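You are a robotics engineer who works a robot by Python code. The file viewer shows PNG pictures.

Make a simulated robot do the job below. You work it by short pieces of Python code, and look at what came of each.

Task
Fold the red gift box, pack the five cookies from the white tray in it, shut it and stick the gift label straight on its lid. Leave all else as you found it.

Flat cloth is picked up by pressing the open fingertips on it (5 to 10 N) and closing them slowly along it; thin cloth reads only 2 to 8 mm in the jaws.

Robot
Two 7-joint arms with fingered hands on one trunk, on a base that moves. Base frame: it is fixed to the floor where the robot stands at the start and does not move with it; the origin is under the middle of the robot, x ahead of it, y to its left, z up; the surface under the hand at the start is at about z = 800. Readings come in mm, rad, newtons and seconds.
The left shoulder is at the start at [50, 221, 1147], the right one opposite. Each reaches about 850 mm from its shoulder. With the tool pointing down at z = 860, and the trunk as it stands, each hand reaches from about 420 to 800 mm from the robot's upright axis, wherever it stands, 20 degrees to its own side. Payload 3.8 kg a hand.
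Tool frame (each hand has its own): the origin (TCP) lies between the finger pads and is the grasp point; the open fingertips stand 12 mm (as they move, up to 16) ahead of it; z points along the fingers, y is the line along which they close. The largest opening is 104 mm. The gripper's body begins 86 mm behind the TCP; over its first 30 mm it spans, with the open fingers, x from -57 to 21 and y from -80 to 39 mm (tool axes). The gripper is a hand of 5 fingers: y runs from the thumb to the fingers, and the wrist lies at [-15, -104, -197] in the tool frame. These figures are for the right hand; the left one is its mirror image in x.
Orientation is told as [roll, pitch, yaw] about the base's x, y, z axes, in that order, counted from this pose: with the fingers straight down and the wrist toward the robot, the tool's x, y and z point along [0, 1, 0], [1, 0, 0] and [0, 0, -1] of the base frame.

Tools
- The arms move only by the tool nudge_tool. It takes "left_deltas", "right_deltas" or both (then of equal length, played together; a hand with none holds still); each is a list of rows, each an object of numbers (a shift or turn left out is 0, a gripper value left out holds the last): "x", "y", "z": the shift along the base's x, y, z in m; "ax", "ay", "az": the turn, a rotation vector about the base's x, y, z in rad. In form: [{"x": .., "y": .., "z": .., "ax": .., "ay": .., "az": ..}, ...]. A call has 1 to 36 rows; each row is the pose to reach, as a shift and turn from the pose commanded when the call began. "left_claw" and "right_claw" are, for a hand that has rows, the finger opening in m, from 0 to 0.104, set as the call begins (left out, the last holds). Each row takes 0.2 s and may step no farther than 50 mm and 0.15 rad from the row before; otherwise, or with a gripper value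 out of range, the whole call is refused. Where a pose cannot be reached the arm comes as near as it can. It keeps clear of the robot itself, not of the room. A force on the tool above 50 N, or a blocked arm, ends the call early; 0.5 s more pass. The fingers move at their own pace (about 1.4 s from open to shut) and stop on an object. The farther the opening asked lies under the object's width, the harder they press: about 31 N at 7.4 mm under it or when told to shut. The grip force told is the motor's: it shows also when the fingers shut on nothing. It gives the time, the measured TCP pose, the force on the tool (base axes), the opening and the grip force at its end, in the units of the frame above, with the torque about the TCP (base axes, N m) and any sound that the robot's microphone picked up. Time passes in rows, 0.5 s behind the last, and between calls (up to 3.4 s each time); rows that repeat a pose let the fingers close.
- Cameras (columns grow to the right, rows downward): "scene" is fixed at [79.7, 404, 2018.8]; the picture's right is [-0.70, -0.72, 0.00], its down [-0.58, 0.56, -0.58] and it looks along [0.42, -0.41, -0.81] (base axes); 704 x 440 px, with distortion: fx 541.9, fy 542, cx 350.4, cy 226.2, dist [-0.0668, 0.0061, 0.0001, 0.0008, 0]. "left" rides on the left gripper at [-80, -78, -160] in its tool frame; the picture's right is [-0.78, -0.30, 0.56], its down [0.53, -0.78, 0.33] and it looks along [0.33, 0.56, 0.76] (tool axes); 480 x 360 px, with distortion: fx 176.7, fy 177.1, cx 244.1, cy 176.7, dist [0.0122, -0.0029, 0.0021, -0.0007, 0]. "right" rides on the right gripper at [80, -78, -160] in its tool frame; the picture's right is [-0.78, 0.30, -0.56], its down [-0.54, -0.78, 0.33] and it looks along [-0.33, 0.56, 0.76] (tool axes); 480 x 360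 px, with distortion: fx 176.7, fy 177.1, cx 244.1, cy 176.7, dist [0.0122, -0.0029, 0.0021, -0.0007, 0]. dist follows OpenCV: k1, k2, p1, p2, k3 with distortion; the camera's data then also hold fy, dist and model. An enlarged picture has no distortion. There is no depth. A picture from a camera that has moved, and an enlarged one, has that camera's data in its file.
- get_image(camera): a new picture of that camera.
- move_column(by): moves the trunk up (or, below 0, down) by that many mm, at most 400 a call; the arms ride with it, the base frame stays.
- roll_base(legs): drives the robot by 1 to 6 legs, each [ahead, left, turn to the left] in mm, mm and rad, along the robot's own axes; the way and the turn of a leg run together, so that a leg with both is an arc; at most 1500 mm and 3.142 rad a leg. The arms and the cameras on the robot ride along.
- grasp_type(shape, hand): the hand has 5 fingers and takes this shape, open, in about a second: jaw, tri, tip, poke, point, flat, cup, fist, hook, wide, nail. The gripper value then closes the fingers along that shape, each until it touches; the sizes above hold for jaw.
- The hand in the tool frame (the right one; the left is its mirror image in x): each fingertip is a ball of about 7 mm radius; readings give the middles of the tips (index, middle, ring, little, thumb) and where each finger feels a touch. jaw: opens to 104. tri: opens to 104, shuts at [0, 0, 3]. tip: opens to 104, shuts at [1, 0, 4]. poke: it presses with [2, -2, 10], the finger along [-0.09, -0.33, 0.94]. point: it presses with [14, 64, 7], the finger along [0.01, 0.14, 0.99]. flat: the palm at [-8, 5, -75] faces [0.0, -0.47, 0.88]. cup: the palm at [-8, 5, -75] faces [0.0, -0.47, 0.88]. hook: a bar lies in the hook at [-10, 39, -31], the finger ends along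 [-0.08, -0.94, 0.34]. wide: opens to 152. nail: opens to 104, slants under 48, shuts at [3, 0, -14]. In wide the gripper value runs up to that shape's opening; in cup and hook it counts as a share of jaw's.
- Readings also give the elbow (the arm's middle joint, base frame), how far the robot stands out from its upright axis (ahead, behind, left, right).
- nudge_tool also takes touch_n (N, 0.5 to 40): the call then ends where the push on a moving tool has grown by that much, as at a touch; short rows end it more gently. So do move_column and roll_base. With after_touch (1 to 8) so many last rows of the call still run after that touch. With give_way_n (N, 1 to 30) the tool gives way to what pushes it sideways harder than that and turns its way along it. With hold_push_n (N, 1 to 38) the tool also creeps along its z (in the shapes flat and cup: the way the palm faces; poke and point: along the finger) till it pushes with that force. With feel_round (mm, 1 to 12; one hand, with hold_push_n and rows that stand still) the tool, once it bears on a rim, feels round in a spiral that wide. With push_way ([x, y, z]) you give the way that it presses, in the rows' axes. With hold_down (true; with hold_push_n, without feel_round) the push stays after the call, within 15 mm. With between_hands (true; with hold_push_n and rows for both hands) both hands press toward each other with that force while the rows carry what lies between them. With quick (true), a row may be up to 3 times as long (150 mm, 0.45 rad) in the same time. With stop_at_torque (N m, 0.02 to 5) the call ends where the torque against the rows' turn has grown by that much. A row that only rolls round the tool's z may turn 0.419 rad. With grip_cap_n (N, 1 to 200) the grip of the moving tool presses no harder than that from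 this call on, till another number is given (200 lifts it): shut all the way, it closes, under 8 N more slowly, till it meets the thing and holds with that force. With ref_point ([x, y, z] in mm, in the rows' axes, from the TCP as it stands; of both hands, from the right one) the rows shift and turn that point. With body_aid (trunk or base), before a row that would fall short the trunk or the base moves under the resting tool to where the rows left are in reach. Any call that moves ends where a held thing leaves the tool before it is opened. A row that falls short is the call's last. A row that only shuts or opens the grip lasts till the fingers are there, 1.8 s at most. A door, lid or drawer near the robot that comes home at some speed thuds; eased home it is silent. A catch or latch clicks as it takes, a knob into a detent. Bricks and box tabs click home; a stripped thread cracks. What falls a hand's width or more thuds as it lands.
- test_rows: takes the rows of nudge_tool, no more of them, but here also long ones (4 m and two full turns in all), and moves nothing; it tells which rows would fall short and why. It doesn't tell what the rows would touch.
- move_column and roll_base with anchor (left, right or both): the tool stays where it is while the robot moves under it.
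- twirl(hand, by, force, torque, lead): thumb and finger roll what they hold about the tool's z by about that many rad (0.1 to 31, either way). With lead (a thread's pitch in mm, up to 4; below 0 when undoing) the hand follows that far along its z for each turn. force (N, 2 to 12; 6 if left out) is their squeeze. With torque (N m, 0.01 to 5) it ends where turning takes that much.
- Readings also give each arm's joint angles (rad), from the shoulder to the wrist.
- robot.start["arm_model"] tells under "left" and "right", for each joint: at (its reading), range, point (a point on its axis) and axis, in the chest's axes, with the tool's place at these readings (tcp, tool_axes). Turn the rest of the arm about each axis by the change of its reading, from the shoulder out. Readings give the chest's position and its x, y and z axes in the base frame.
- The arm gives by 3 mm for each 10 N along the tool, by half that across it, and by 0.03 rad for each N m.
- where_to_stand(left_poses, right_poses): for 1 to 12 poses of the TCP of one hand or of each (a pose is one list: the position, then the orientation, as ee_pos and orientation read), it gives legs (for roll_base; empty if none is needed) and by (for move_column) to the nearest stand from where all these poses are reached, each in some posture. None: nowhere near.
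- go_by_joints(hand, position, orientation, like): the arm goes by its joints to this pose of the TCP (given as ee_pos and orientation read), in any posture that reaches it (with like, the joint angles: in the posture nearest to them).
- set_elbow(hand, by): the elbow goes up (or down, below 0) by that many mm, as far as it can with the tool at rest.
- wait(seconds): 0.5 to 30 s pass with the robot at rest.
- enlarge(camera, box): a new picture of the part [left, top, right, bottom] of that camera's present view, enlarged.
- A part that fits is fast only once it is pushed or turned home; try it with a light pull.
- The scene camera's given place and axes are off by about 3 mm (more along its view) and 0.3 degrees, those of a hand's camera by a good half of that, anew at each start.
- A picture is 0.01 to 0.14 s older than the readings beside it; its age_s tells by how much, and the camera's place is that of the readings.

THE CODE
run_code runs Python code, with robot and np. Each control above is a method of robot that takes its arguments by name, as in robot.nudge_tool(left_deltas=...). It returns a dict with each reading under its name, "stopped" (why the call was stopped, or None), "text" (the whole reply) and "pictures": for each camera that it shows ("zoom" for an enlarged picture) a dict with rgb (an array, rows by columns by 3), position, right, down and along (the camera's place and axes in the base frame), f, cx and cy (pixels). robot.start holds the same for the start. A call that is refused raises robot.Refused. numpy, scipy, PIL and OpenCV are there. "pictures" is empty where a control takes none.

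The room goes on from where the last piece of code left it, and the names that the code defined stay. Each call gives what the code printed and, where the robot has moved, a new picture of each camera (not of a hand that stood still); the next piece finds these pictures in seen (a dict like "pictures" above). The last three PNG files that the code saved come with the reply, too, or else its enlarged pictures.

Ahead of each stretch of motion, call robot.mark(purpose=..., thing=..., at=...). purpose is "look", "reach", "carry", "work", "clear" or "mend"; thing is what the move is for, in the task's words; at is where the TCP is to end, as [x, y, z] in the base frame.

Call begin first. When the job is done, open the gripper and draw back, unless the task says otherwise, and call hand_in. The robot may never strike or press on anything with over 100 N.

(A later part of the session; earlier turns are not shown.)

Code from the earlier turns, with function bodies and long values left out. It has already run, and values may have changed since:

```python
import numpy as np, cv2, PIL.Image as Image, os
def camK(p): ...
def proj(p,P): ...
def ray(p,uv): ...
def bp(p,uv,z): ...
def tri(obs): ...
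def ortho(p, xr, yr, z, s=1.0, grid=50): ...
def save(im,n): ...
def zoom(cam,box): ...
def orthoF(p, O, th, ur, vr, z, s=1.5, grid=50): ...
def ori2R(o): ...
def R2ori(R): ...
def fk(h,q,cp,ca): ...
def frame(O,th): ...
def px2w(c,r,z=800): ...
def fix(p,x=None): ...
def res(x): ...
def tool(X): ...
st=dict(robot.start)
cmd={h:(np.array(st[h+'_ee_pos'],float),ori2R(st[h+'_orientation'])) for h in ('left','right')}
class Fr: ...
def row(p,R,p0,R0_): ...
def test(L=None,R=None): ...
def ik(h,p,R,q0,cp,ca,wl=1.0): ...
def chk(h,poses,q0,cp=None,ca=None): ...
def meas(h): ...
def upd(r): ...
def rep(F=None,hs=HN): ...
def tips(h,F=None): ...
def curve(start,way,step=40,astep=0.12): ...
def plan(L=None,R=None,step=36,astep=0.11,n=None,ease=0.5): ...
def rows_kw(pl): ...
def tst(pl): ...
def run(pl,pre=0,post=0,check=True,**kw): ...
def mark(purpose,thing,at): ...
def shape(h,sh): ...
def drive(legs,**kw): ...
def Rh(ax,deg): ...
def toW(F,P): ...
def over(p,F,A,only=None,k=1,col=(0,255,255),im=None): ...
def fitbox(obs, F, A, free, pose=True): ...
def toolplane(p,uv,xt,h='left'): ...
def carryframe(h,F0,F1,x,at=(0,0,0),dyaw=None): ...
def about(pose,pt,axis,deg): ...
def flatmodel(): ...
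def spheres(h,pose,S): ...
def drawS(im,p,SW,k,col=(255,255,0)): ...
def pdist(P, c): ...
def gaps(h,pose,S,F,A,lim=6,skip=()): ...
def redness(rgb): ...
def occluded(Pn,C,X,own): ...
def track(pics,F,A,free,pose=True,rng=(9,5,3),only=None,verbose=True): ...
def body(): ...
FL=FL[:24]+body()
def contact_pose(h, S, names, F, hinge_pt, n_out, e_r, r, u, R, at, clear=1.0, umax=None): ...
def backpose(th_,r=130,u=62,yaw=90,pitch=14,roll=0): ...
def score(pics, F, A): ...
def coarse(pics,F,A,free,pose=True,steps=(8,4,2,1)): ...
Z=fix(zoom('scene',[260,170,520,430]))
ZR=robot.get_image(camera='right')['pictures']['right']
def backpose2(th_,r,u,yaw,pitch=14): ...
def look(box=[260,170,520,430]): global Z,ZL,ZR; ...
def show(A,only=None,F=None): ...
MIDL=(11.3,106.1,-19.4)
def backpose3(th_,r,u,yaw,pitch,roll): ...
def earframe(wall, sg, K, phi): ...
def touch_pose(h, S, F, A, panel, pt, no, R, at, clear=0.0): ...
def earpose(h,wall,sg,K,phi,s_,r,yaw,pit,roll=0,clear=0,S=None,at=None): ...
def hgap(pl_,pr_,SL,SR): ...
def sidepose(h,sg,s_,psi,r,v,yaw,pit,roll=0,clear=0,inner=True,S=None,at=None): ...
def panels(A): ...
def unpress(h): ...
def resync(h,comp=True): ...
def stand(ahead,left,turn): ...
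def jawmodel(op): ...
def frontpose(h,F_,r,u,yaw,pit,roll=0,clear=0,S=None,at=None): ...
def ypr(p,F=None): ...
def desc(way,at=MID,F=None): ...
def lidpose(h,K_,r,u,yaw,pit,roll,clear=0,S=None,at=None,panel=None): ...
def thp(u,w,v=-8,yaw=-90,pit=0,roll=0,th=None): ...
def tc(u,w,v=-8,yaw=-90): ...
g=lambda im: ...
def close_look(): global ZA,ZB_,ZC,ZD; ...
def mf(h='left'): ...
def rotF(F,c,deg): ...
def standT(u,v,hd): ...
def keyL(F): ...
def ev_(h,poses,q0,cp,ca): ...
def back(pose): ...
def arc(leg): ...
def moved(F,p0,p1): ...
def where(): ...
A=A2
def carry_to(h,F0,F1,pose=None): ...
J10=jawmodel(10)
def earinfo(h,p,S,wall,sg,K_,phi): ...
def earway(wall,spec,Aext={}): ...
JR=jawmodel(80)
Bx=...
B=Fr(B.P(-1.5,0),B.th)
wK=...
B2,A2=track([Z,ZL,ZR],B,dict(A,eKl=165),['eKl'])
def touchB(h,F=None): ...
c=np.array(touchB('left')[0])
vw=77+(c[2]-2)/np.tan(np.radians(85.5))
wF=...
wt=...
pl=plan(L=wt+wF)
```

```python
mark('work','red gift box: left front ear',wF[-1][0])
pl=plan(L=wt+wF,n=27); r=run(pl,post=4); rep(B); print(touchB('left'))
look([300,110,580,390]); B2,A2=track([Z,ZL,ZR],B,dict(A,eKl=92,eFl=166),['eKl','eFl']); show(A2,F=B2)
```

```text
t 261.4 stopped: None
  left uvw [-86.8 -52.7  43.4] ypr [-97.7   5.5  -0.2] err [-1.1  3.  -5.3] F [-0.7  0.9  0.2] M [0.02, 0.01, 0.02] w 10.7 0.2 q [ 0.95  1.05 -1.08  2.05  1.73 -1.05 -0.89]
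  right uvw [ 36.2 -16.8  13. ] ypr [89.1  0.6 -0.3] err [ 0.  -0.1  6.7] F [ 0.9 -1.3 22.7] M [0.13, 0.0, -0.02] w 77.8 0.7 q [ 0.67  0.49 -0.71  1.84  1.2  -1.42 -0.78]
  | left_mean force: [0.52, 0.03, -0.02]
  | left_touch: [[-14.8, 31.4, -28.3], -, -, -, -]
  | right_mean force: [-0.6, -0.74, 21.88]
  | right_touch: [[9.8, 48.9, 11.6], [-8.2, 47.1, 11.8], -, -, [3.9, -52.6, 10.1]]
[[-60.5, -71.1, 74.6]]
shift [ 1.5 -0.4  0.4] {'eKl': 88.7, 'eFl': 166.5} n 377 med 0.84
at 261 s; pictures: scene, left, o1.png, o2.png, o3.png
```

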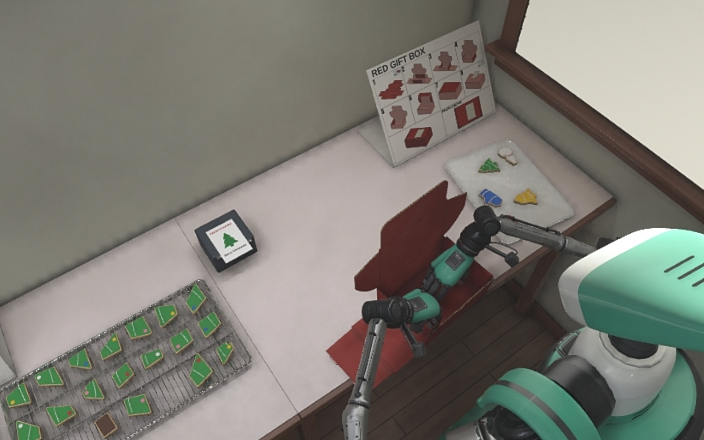

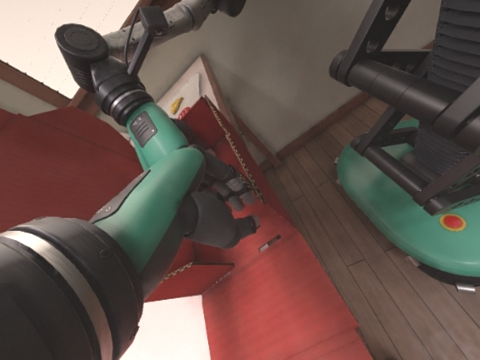

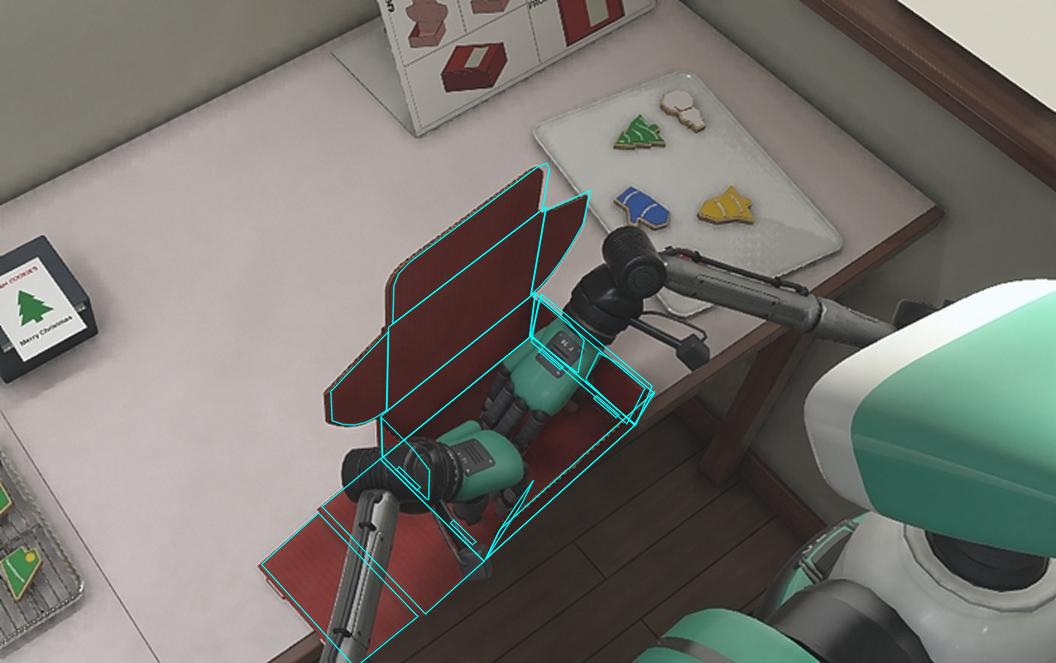

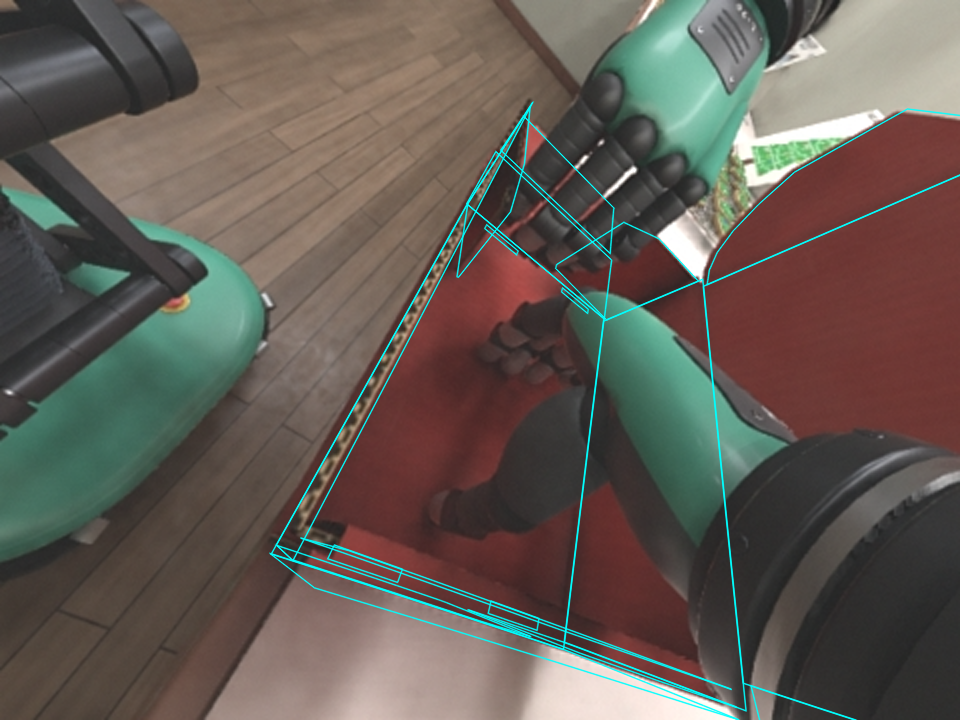

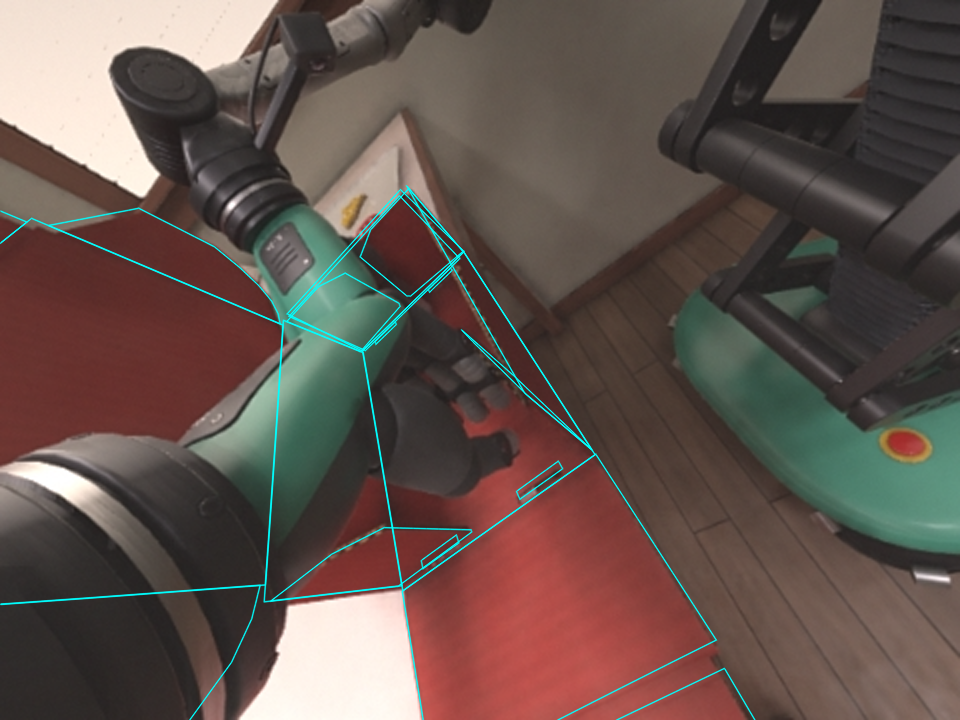

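```python
B=Fr(B.P(0.7,-0.3),B.th+np.radians(0.3)); A.update(eKl=89,eFl=90); holdR=meas('right')
def sideway(spec):
    out=[]
    for s_,psi,r_,v_,yw,pt,rl,cl in spec:
        p,n,A_=sidepose('left',-1,s_,psi,r_,v_,yw,pt,rl,cl); out.append(p)
        print(s_,psi,n,'tip',B.inv(p[0]+p[1]@MIDL).round(),gaps('left',p,FL,B,A_,lim=9),hgap(p,holdR,FL,JR)[0])
    return out
wS=sideway([(0,0,48,-60,-55,15,-8,5),(8,10,48,-56,-56,15,-6,0),(25,14,48,-44,-62,15,-2,0),(50,12,48,-34,-72,15,0,0),(75,12,50,-26,-82,14,0,0),(91,22,52,-22,-86,12,0,0),(92,50,54,-20,-88,8,0,0),(92,75,55,-20,-88,2,0,0),(91,98,56,-20,-88,-4,0,0)])
pre=B.pose(-275,-108,-4,-56,14,-8,at=MIDL)
print(ev_('left',[pre]+wS,np.array(st['left_joint angles']),st['chest position'],st['chest axes'])); print(B.inv(pre[0]))
```

```text
0 0 m0.22 tip [-258.  -60.  -19.] {'Il': ('m0.22', 6.0), 'table': ('r0', 5.5)} 235.9
8 10 m0.22 tip [-257.  -56.   21.] {'Il': ('m0.22', 1.0)} 232.5
25 14 i0 tip [-245.  -44.   63.] {'Il': ('i0', 1.0)} 217.4
50 12 m0 tip [-206.  -34.  111.] {'Il': ('m0', 1.0)} 186.6
75 12 m0 tip [-152.  -26.  140.] {'Il': ('m0', 1.0)} 149.3
91 22 m0 tip [-102.  -22.  144.] {'Il': ('m0', 1.0)} 113.3
92 50 m0 tip [-73. -20. 130.] {'Il': ('m0', 1.0)} 81.5
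92 75 m0 tip [-57. -20. 108.] {'Il': ('m0', 1.0)} 56.1
91 98 m0 tip [-53. -20.  84.] {'Il': ('m0', 1.0)} 37.6
[(0, 383, [2.5, -0.7, -1.7]), (0, 402, [2.7, -0.6, -1.8]), (0, 378, [2.5, -0.7, -1.7]), (0, 366, [2.4, -0.7, -1.6]), (0, 361, [2.4, -0.8, -1.5]), (0, 368, [2.4, -0.9, -1.4]), (0, 364, [2.2, -0.9, -1.2]), (0, 363, [2.0, -1.1, -1.0]), (0, 358, [1.8, -1.1, -0.8]), (0, 357, [1.7, -1.2, -0.7])]
[-349.04326208 -174.69716291  -46.78251746]
at 261 s; pictures: none, as the robot has not moved
```

```python
c=B.inv(cmd['left'][0])
wt=[B.pose(c[0],c[1]-3,c[2],-98,6,0),B.pose(-116,-48,58,-92,8,0),B.pose(-152,-52,70,-86,10,0),B.pose(-225,-92,78,-74,12,-3),B.pose(-335,-170,30,-58,14,-7)]
mark('reach','red gift box: left side wall',wt[-1][0])
pl=plan(L=wt,n=13); r=run(pl); shape('left','flat'); rep(B)
look([280,150,540,410]); B2,A2=track([Z,ZL,ZR],B,A,['eKl','eFl']); show(A2,F=B2)
```

```text
left flat [[-12.2, 94.4, -22.7], [11.2, 104.5, -18.0], [31.6, 90.5, -17.4], [55.7, 71.8, -32.7], [-44.6, 54.6, -46.9]]
t 265.4 stopped: None
  left uvw [-336.6 -169.8   24.4] ypr [-57.9  13.4  -7. ] err [ 0.3  1.5 -5.6] F [0.3 0.4 0.8] M [-0.01, 0.02, -0.01] w 96.0 0.0 q [ 1.22  2.1  -1.81  2.19  2.63 -0.72 -1.73]
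  right uvw [ 35.4 -16.7  13. ] ypr [88.8  0.6 -0.3] err [ 0.  -0.1  6.7] F [ 0.3 -0.5 21.2] M [0.15, 0.01, 0.0] w 77.8 0.9 q [ 0.67  0.48 -0.72  1.83  1.2  -1.41 -0.78]
  | right_touch: [[10.9, 50.3, 11.6], [-7.2, 47.2, 10.9], -, -, [4.1, -53.5, 10.8]]
shift [ 0.8 -0.3  0.2] {'eKl': 84.7, 'eFl': 86.1} n 378 med 0.89
at 265 s; pictures: scene, left, o1.png, o2.png, o3.png
```

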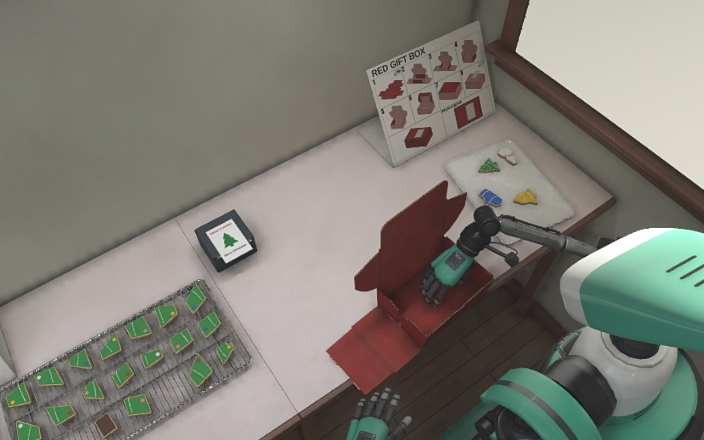

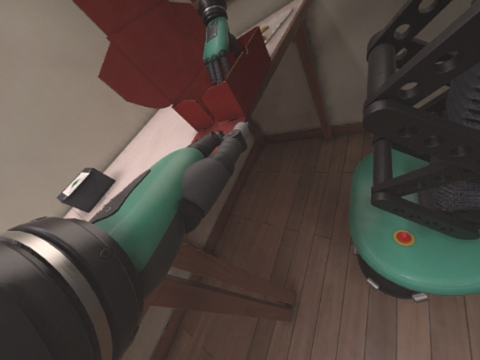

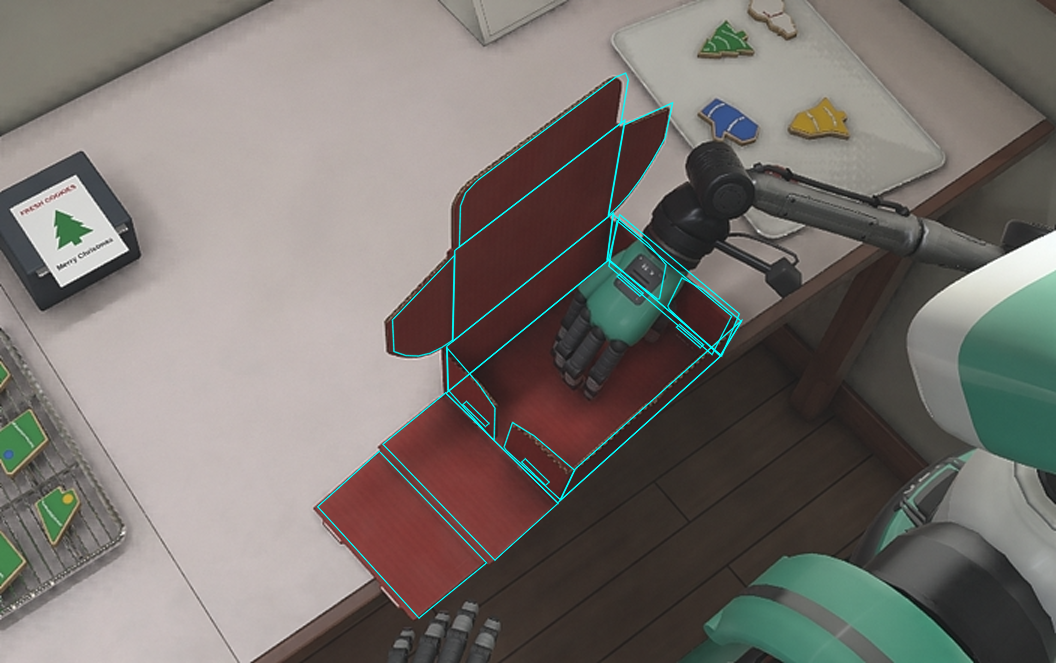

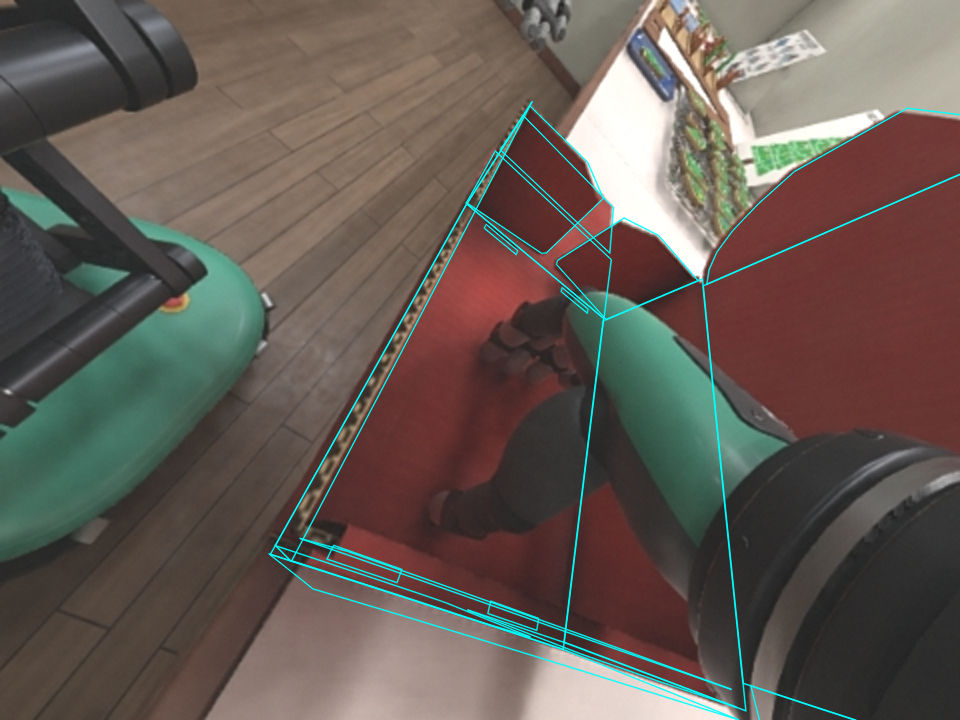

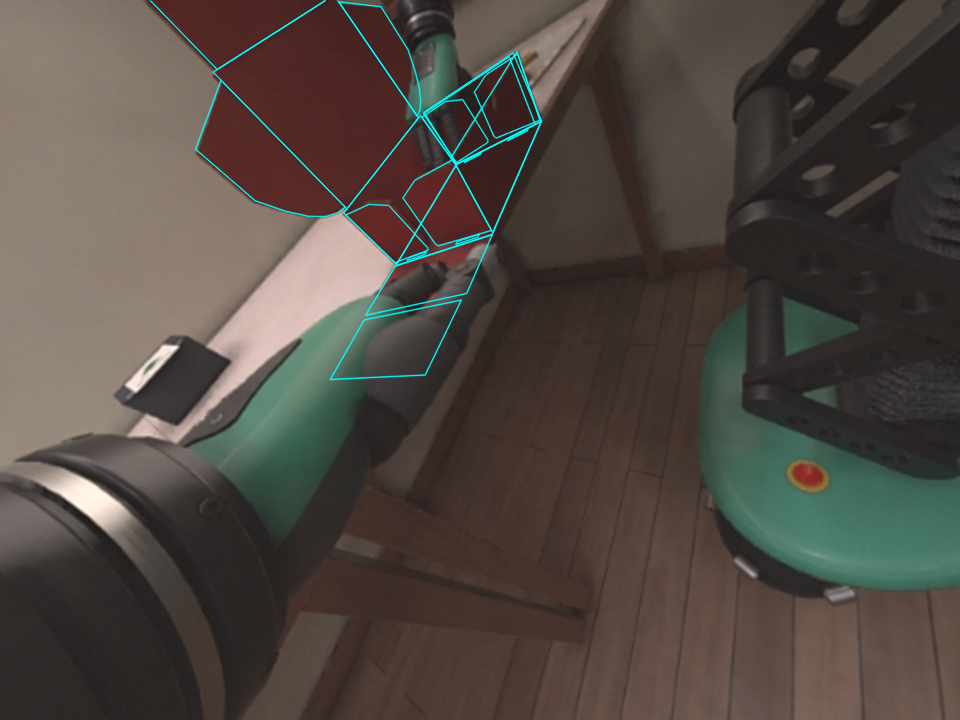

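```python
A.update(eKl=85,eFl=86)
wS=sideway([(0,0,48,-64,-55,15,-8,6),(8,10,48,-58,-56,15,-6,0),(25,14,48,-46,-62,15,-2,0),(50,12,48,-34,-72,15,0,0),(75,12,50,-26,-82,14,0,0),(91,22,52,-22,-86,12,0,0),(92,50,54,-20,-88,8,0,0),(92,75,55,-20,-88,2,0,0),(91,98,56,-20,-88,-4,0,0)])
up4=lambda w,d=4:[(p+np.array([0,0,d]),R_) for p,R_ in w]
pre=[B.pose(-262,-106,10,-56,14,-8,at=MIDL),B.pose(-262,-92,-17,-55,15,-8,at=MIDL)]
pl=plan(L=pre+up4(wS),n=24); t=tst(pl); print(t)
for a in pl['left'][:9]: print(B.inv(a[0]+a[1]@MIDL).round(),gaps('left',a,FL,B,A,lim=10))
```

```text
0 0 m0.22 tip [-258.  -64.  -19.] {'Il': ('m0.22', 7.1)} 236.6
8 10 m0.22 tip [-257.  -58.   21.] {'Il': ('m0.22', 1.0)} 232.9
25 14 i0 tip [-245.  -46.   63.] {'Il': ('i0', 1.0)} 217.8
50 12 m0 tip [-206.  -34.  111.] {'Il': ('m0', 1.0)} 186.6
75 12 m0 tip [-152.  -26.  140.] {'Il': ('m0', 1.0)} 149.3
91 22 m0 tip [-102.  -22.  144.] {'Il': ('m0', 1.0)} 113.3
92 50 m0 tip [-73. -20. 130.] {'Il': ('m0', 1.0)} 81.5
92 75 m0 tip [-57. -20. 108.] {'Il': ('m0', 1.0)} 56.1
91 98 m0 tip [-53. -20.  84.] {'Il': ('m0', 1.0)} 37.6
every row is in reach
[-259. -107.   61.] {}
[-260. -107.   47.] {}
[-261. -107.   32.] {}
[-262. -106.   15.] {}
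[-262. -102.   -5.] {}
[-262.  -90.  -17.] {}
[-258.  -66.  -16.] {'Il': ('m0.22', 4.2)}
[-258.  -60.   -1.] {'Il': ('m0.22', -8.4), 'table': ('r0', 5.9)}
[-257.  -58.   27.] {}
at 265 s; pictures: scene
```

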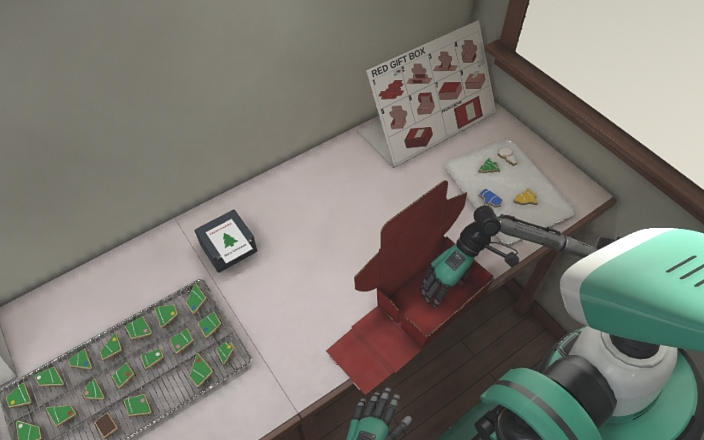

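```python
w=up4(wS); p1=plan(L=pre+[w[0]],n=7)['left']; sv=cmd['left']; cmd['left']=w[0]; p2=plan(L=w[1:7],n=13)['left']; cmd['left']=sv
mark('work','red gift box: left side wall',w[6][0])
r=run({'left':p1+p2}); rep(B); print(touchB('left'))
look([300,150,540,390]); B2,A2=track([Z,ZL,ZR],B,dict(A,Sl=92,Il=50,eKl=93,eFl=93),['Sl','Il','F','K']); show(A2,F=B2)
```

```text
t 269.9 stopped: None
  left uvw [-176.7  -38.6   97.8] ypr [-87.8   7.5  -0.2] err [-3.6  2.3 -2.6] F [-2.6 -0.4  0.9] M [-0.14, -0.02, 0.06] w 0.0 0.0 q [ 1.46  1.42 -1.51  2.1   2.1  -0.93 -1.04]
  right uvw [ 35.3 -16.7  13. ] ypr [88.8  0.6 -0.4] err [0.  0.  6.7] F [ 2.  -0.3 20.9] M [0.2, 0.01, -0.02] w 77.8 0.5 q [ 0.67  0.49 -0.71  1.84  1.2  -1.42 -0.78]
  | left_touch: [-, [10.5, 108.0, -13.0], -, -, -]
  | right_touch: [[9.9, 49.7, 11.2], [-7.8, 46.8, 10.7], -, -, [4.1, -53.1, 9.7]]
[[-71.8, -24.0, 124.8]]
shift [ 0.6 -2.   0. ] {'Sl': 87.0, 'Il': 54.5, 'F': 87.6, 'K': 85.0} n 383 med 0.82
at 270 s; pictures: scene, left, o1.png, o2.png, o3.png
```

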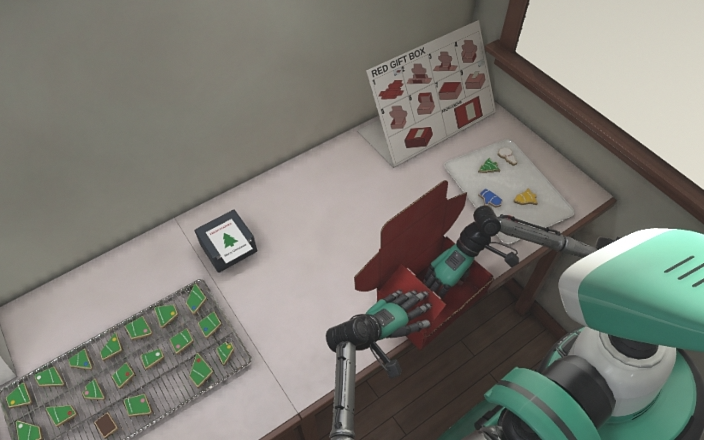

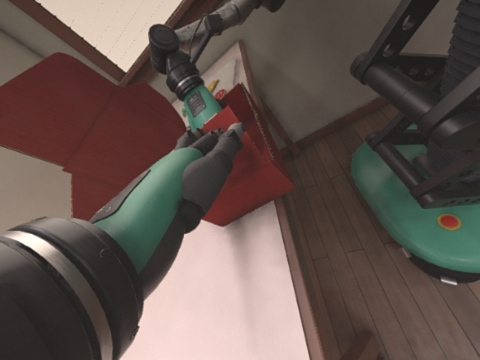

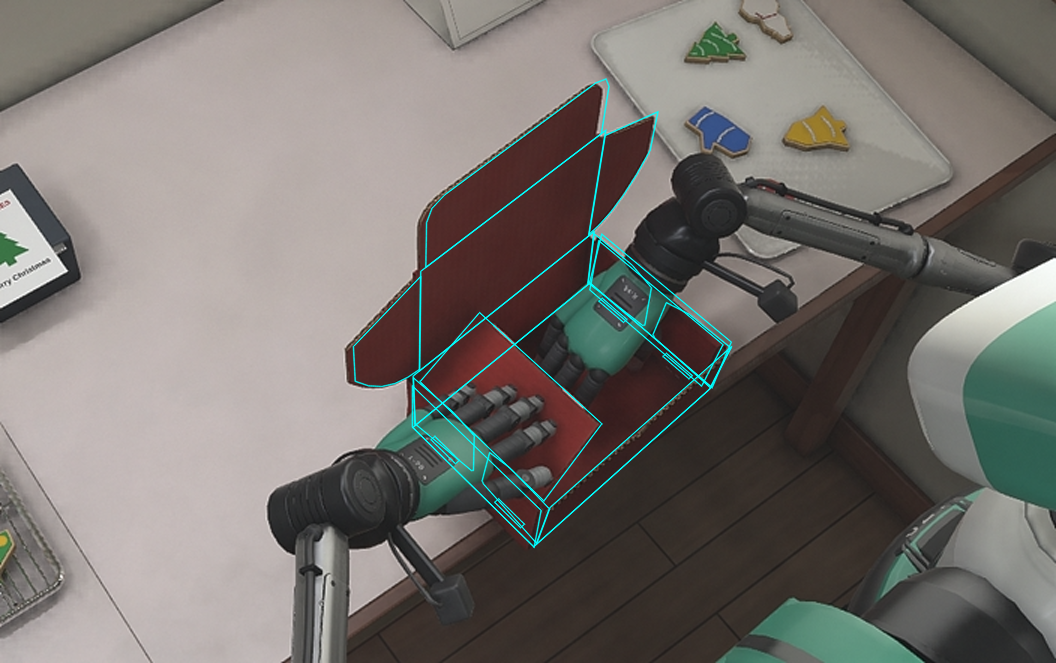

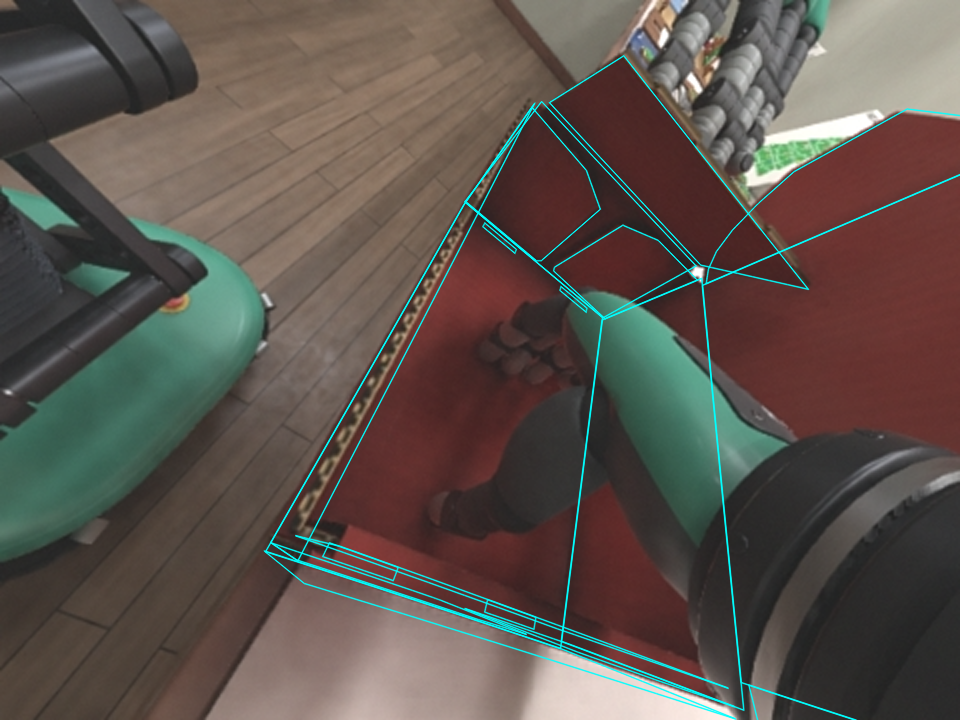

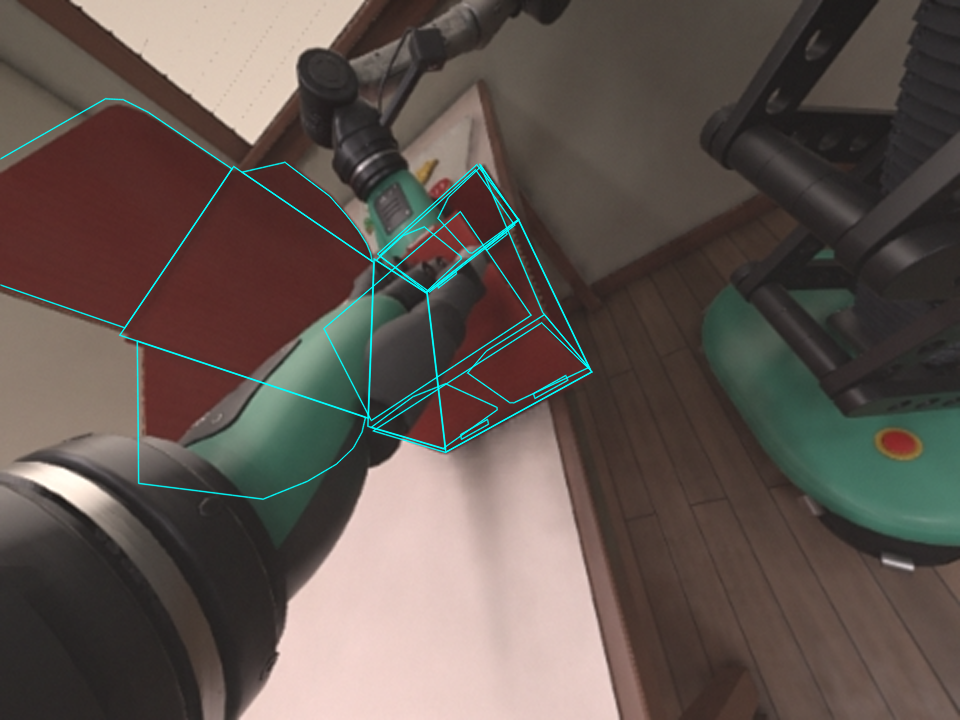

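```python
w=[B.pose(-200,-30,118,-89,3,0),B.pose(-226,-18,130,-90,0,0)]
r=run(plan(L=w,n=4)); shape('left','jaw'); rep(B,['left']); print(tips('left',B))
look([300,150,540,390]); B2,A2=coarse([Z,ZL,ZR],B,dict(A,Sl=62,Il=32,eKl=90,eFl=90),['Sl','Il'],pose=False); B2,A2=track([Z,ZL,ZR],B,A2,['Sl','Il']); show(A2,F=B2)
```

```text
left jaw [[-6.1, 60.6, 1.0], [11.3, 63.2, 4.4], [28.3, 64.9, -2.0], [43.7, 59.5, -20.4], [-6.7, -56.0, 3.4]]
t 272.5 stopped: None
  left uvw [-225.6  -19.   123.9] ypr [-89.7  -0.5  -0.3] err [-1.  -0.3 -6.1] F [-0.4  0.1  0.5] M [0.01, -0.02, -0.01] w 98.2 0.0 q [ 1.53  1.42 -1.45  2.02  2.06 -1.16 -1.02]
  | left_touch: [-, [10.5, 76.2, -12.7], -, -, -]
  | right_touch: [[9.0, 50.4, 10.7], [-8.2, 47.1, 11.5], -, -, [4.5, -53.8, 10.7]]
[[-165.   -24.8  122.4]
 [-162.5   -7.4  118.9]
 [-160.9    9.7  125.2]
 [-166.2   25.1  143.6]
 [-281.6  -26.   121. ]]
coarse [0. 0. 0.] {'Sl': np.float64(65.0), 'Il': np.float64(36.0)} 9056.5
shift [0.7 0.4 0.2] {'Sl': 62.9, 'Il': 28.0} n 438 med 1.16
at 273 s; pictures: scene, left, o1.png, o2.png, o3.png
```

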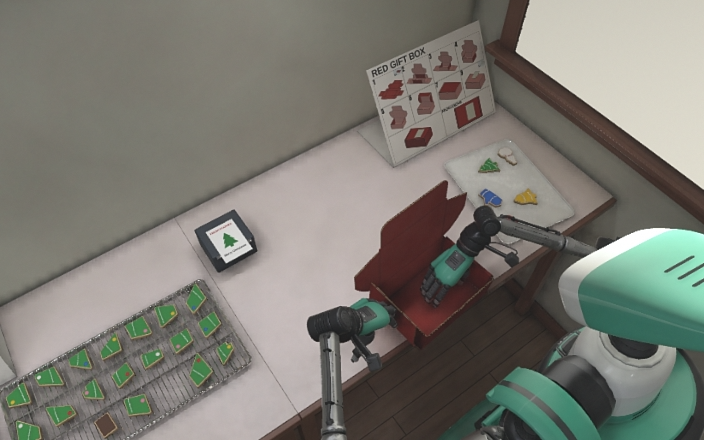

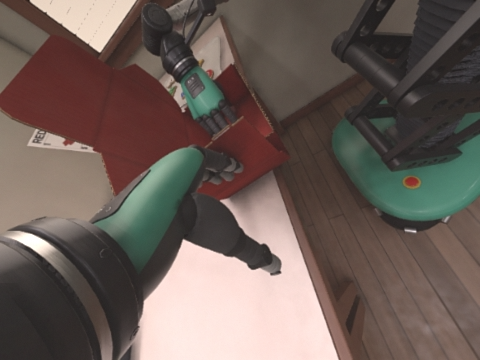

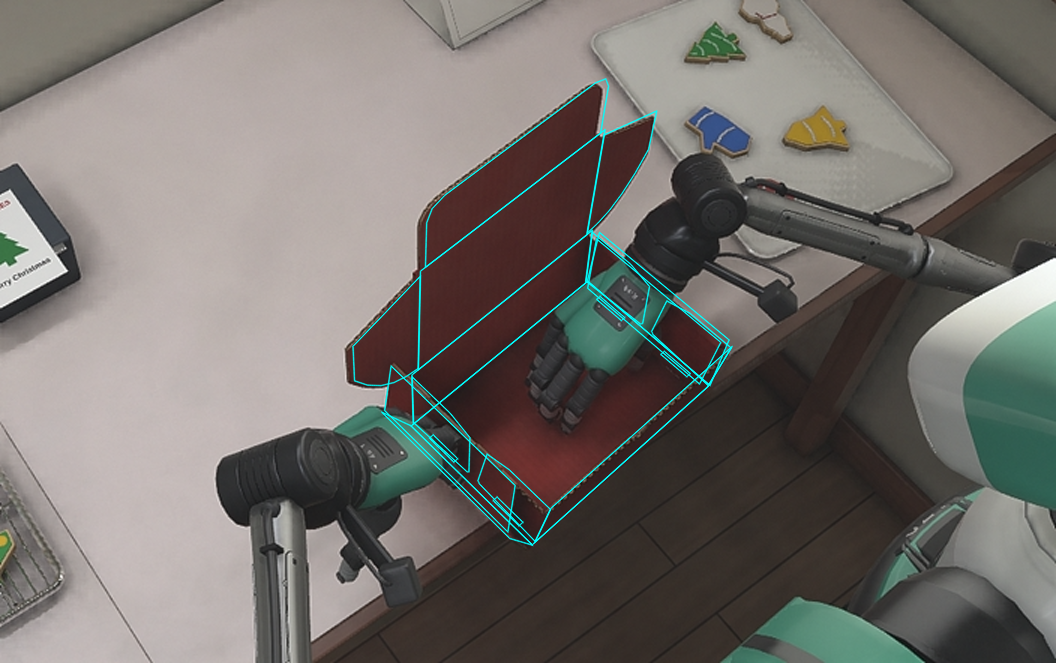

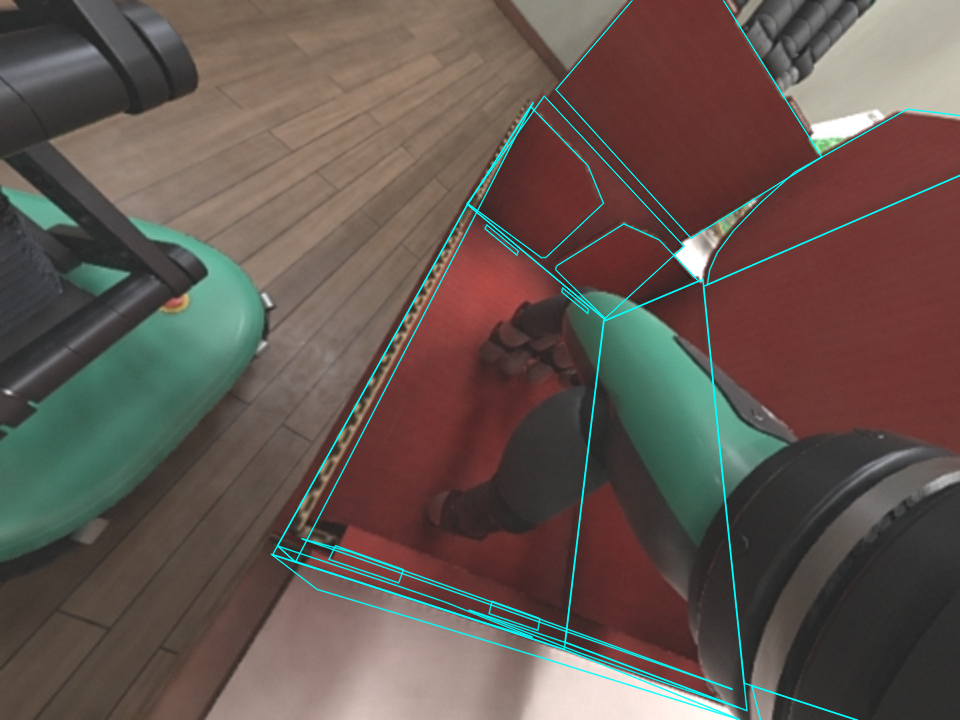

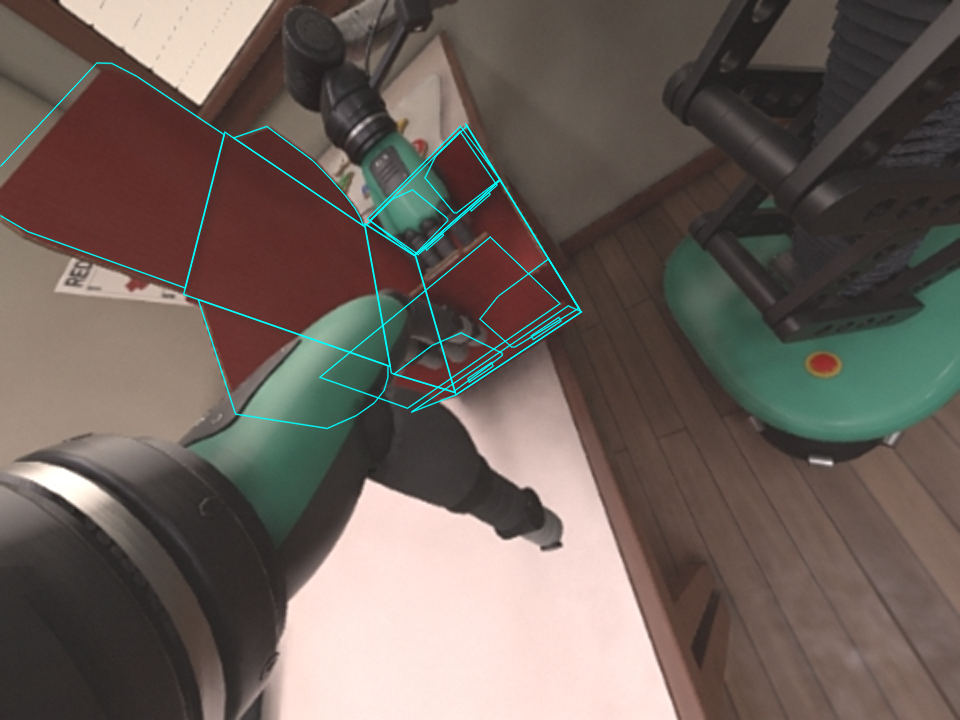

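```python
OP=72; JM=jawmodel(OP); FT=np.array([0,(OP+14)/2,4.])
def ftp(u,w,v=-14,at=None): return B.pose(u,v,w+5,-90,0,0,at=FT if at is None else at)
wl=[ftp(-152,132,-17),ftp(-118,140),ftp(-86,132),ftp(-62,116),ftp(-49,95),ftp(-48,76),ftp(-51,57)]
print([hgap(p,holdR,JM,JR)[0] for p in wl])
mark('work','red gift box: left inner panel',wl[-1][0])
r=run(plan(L=wl,n=14),left_claw=OP/1000); rep(B); print(touchB('left')); print(tips('left',B))
look([300,150,540,390]); B2,A2=track([Z,ZL,ZR],B,dict(A,Sl=90,Il=127,Jl=40,eKl=90,eFl=90),['Sl','Il','F','K']); show(A2,F=B2)
```

```text
[146.0, 123.9, 95.0, 66.4, 43.2, 29.1, 21.5]
t 275.9 stopped: None
  left uvw [-95.7 -16.6  61.3] ypr [-89.6  -0.2  -0.2] err [-2.5  1.8 -4.7] F [-0.7 -0.5  2. ] M [-0.09, 0.0, -0.01] w 74.1 0.2 q [ 1.48  1.07 -1.58  2.01  1.79 -0.91 -0.71]
  right uvw [ 35.4 -16.7  13. ] ypr [88.8  0.6 -0.4] err [ 0.  -0.1  6.7] F [ 1.  -1.8 22.1] M [0.11, 0.02, -0.02] w 77.7 0.4 q [ 0.67  0.48 -0.72  1.83  1.2  -1.42 -0.78]
  | left_touch: [-, [13.5, 44.5, 12.0], -, -, -]
  | right_touch: [[9.4, 50.1, 11.0], [-7.7, 46.9, 10.8], -, -, [4.6, -54.3, 9.7]]
[[-51.3, -2.8, 49.1]]
[[ -52.6  -22.2   56.7]
 [ -51.6   -6.2   57.8]
 [ -52.4   10.6   61.2]
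 [ -50.4   26.2   74.1]
 [-140.1  -17.5   58.6]]
shift [ 0.8  5.2 -0.8] {'Sl': 88.7, 'Il': 124.7, 'F': 82.7, 'K': 86.8} n 334 med 1.01
at 276 s; pictures: scene, left, o1.png, o2.png, o3.png
```

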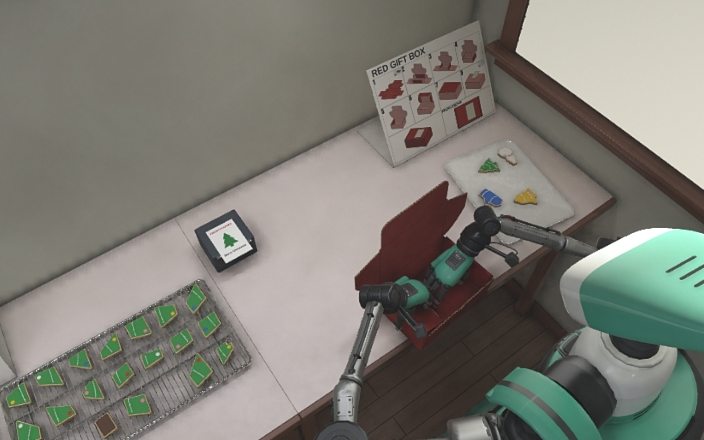

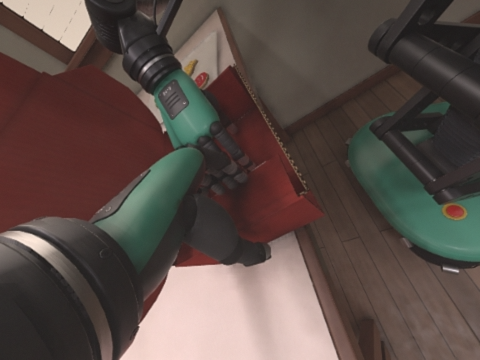

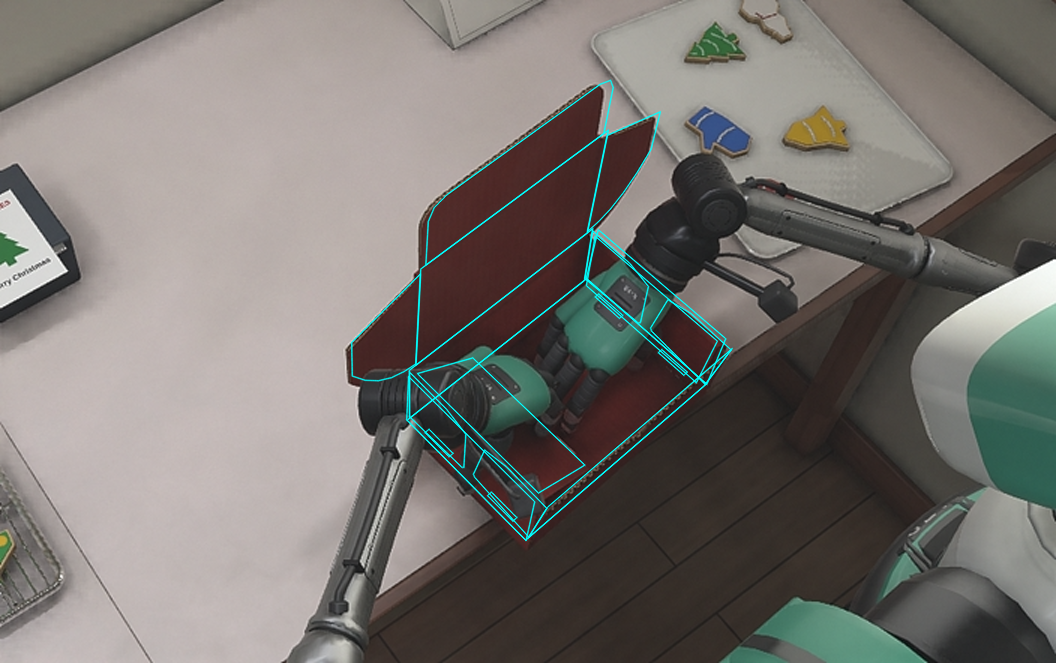

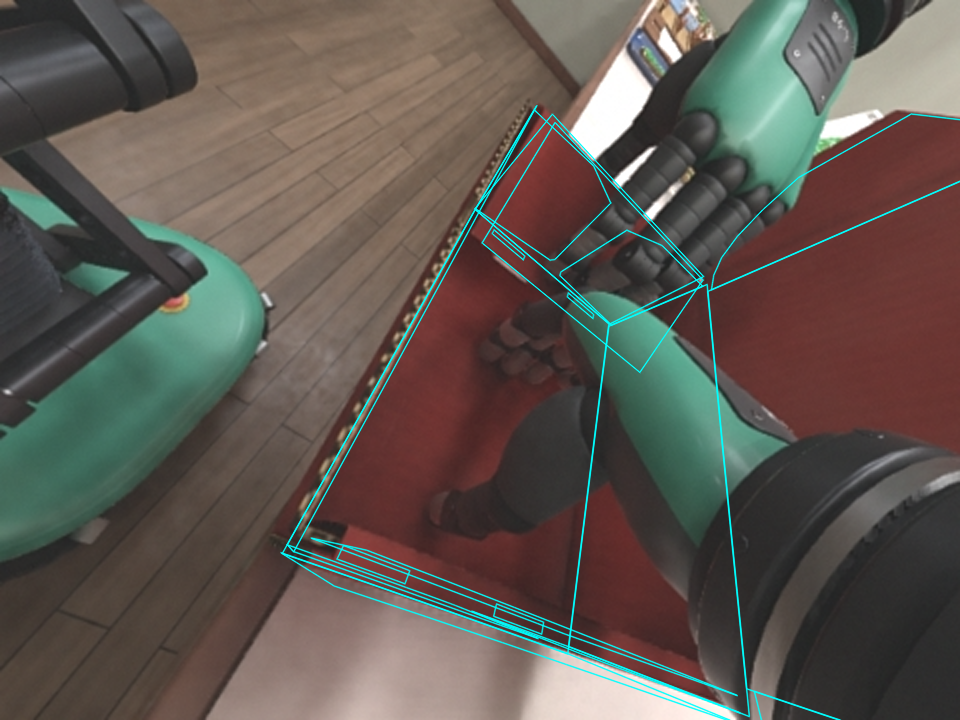

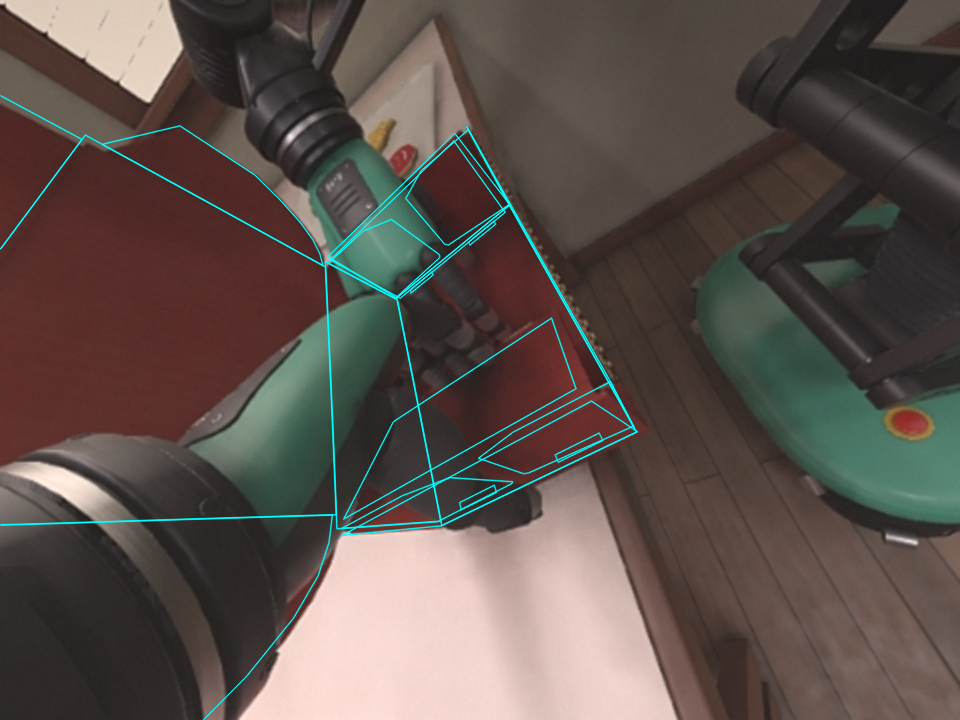

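```python
def tl(u,w,v=-14): return B.pose(u,v,w+5,-90,0,0)
r=run(plan(L=[tl(-98,47)],n=3),post=1,left_claw=0.044); rep(B,['left']); tp=tips('left',B); print(tp,touchB('left'))
if tp[1][0]<-64:
    r=run(plan(L=[tl(-100,34),tl(-103,24)],n=4),touch_n=14); rep(B,['left']); print(tips('left',B),touchB('left'))
look([300,150,540,390]); zr=zoom('right',[210,80,330,180]); zl=zoom('left',[220,140,330,250]); save(g(zr['rgb']),'a1.png'); save(g(zl['rgb']),'a2.png')
```

```text
t 277.2 stopped: None
  left uvw [-98.7 -15.4  46.2] ypr [-89.6  -0.5  -0.3] err [-1.3  0.7 -5.8] F [-0.2 -0.1  0.5] M [-0.03, -0.02, 0.0] w 52.4 6.2 q [ 1.46  1.06 -1.59  1.99  1.78 -0.89 -0.74]
  | left_touch: [[-6.2, 31.2, 7.8], -, -, -, [0.0, -24.0, 3.6]]
  | right_touch: [[10.4, 49.6, 11.4], [-8.5, 47.3, 11.2], -, -, [4.2, -54.6, 9.8]]
[[ -62.8  -19.9   42.2]
 [ -62.7   -4.7   42. ]
 [ -64.8   12.5   46.3]
 [ -66.1   28.3   57.5]
 [-130.5  -16.2   43.4]] [[-67.5, -21.4, 38.2], [-122.7, -15.5, 42.8]]
at 278 s; pictures: scene, left, a1.png, a2.png
```

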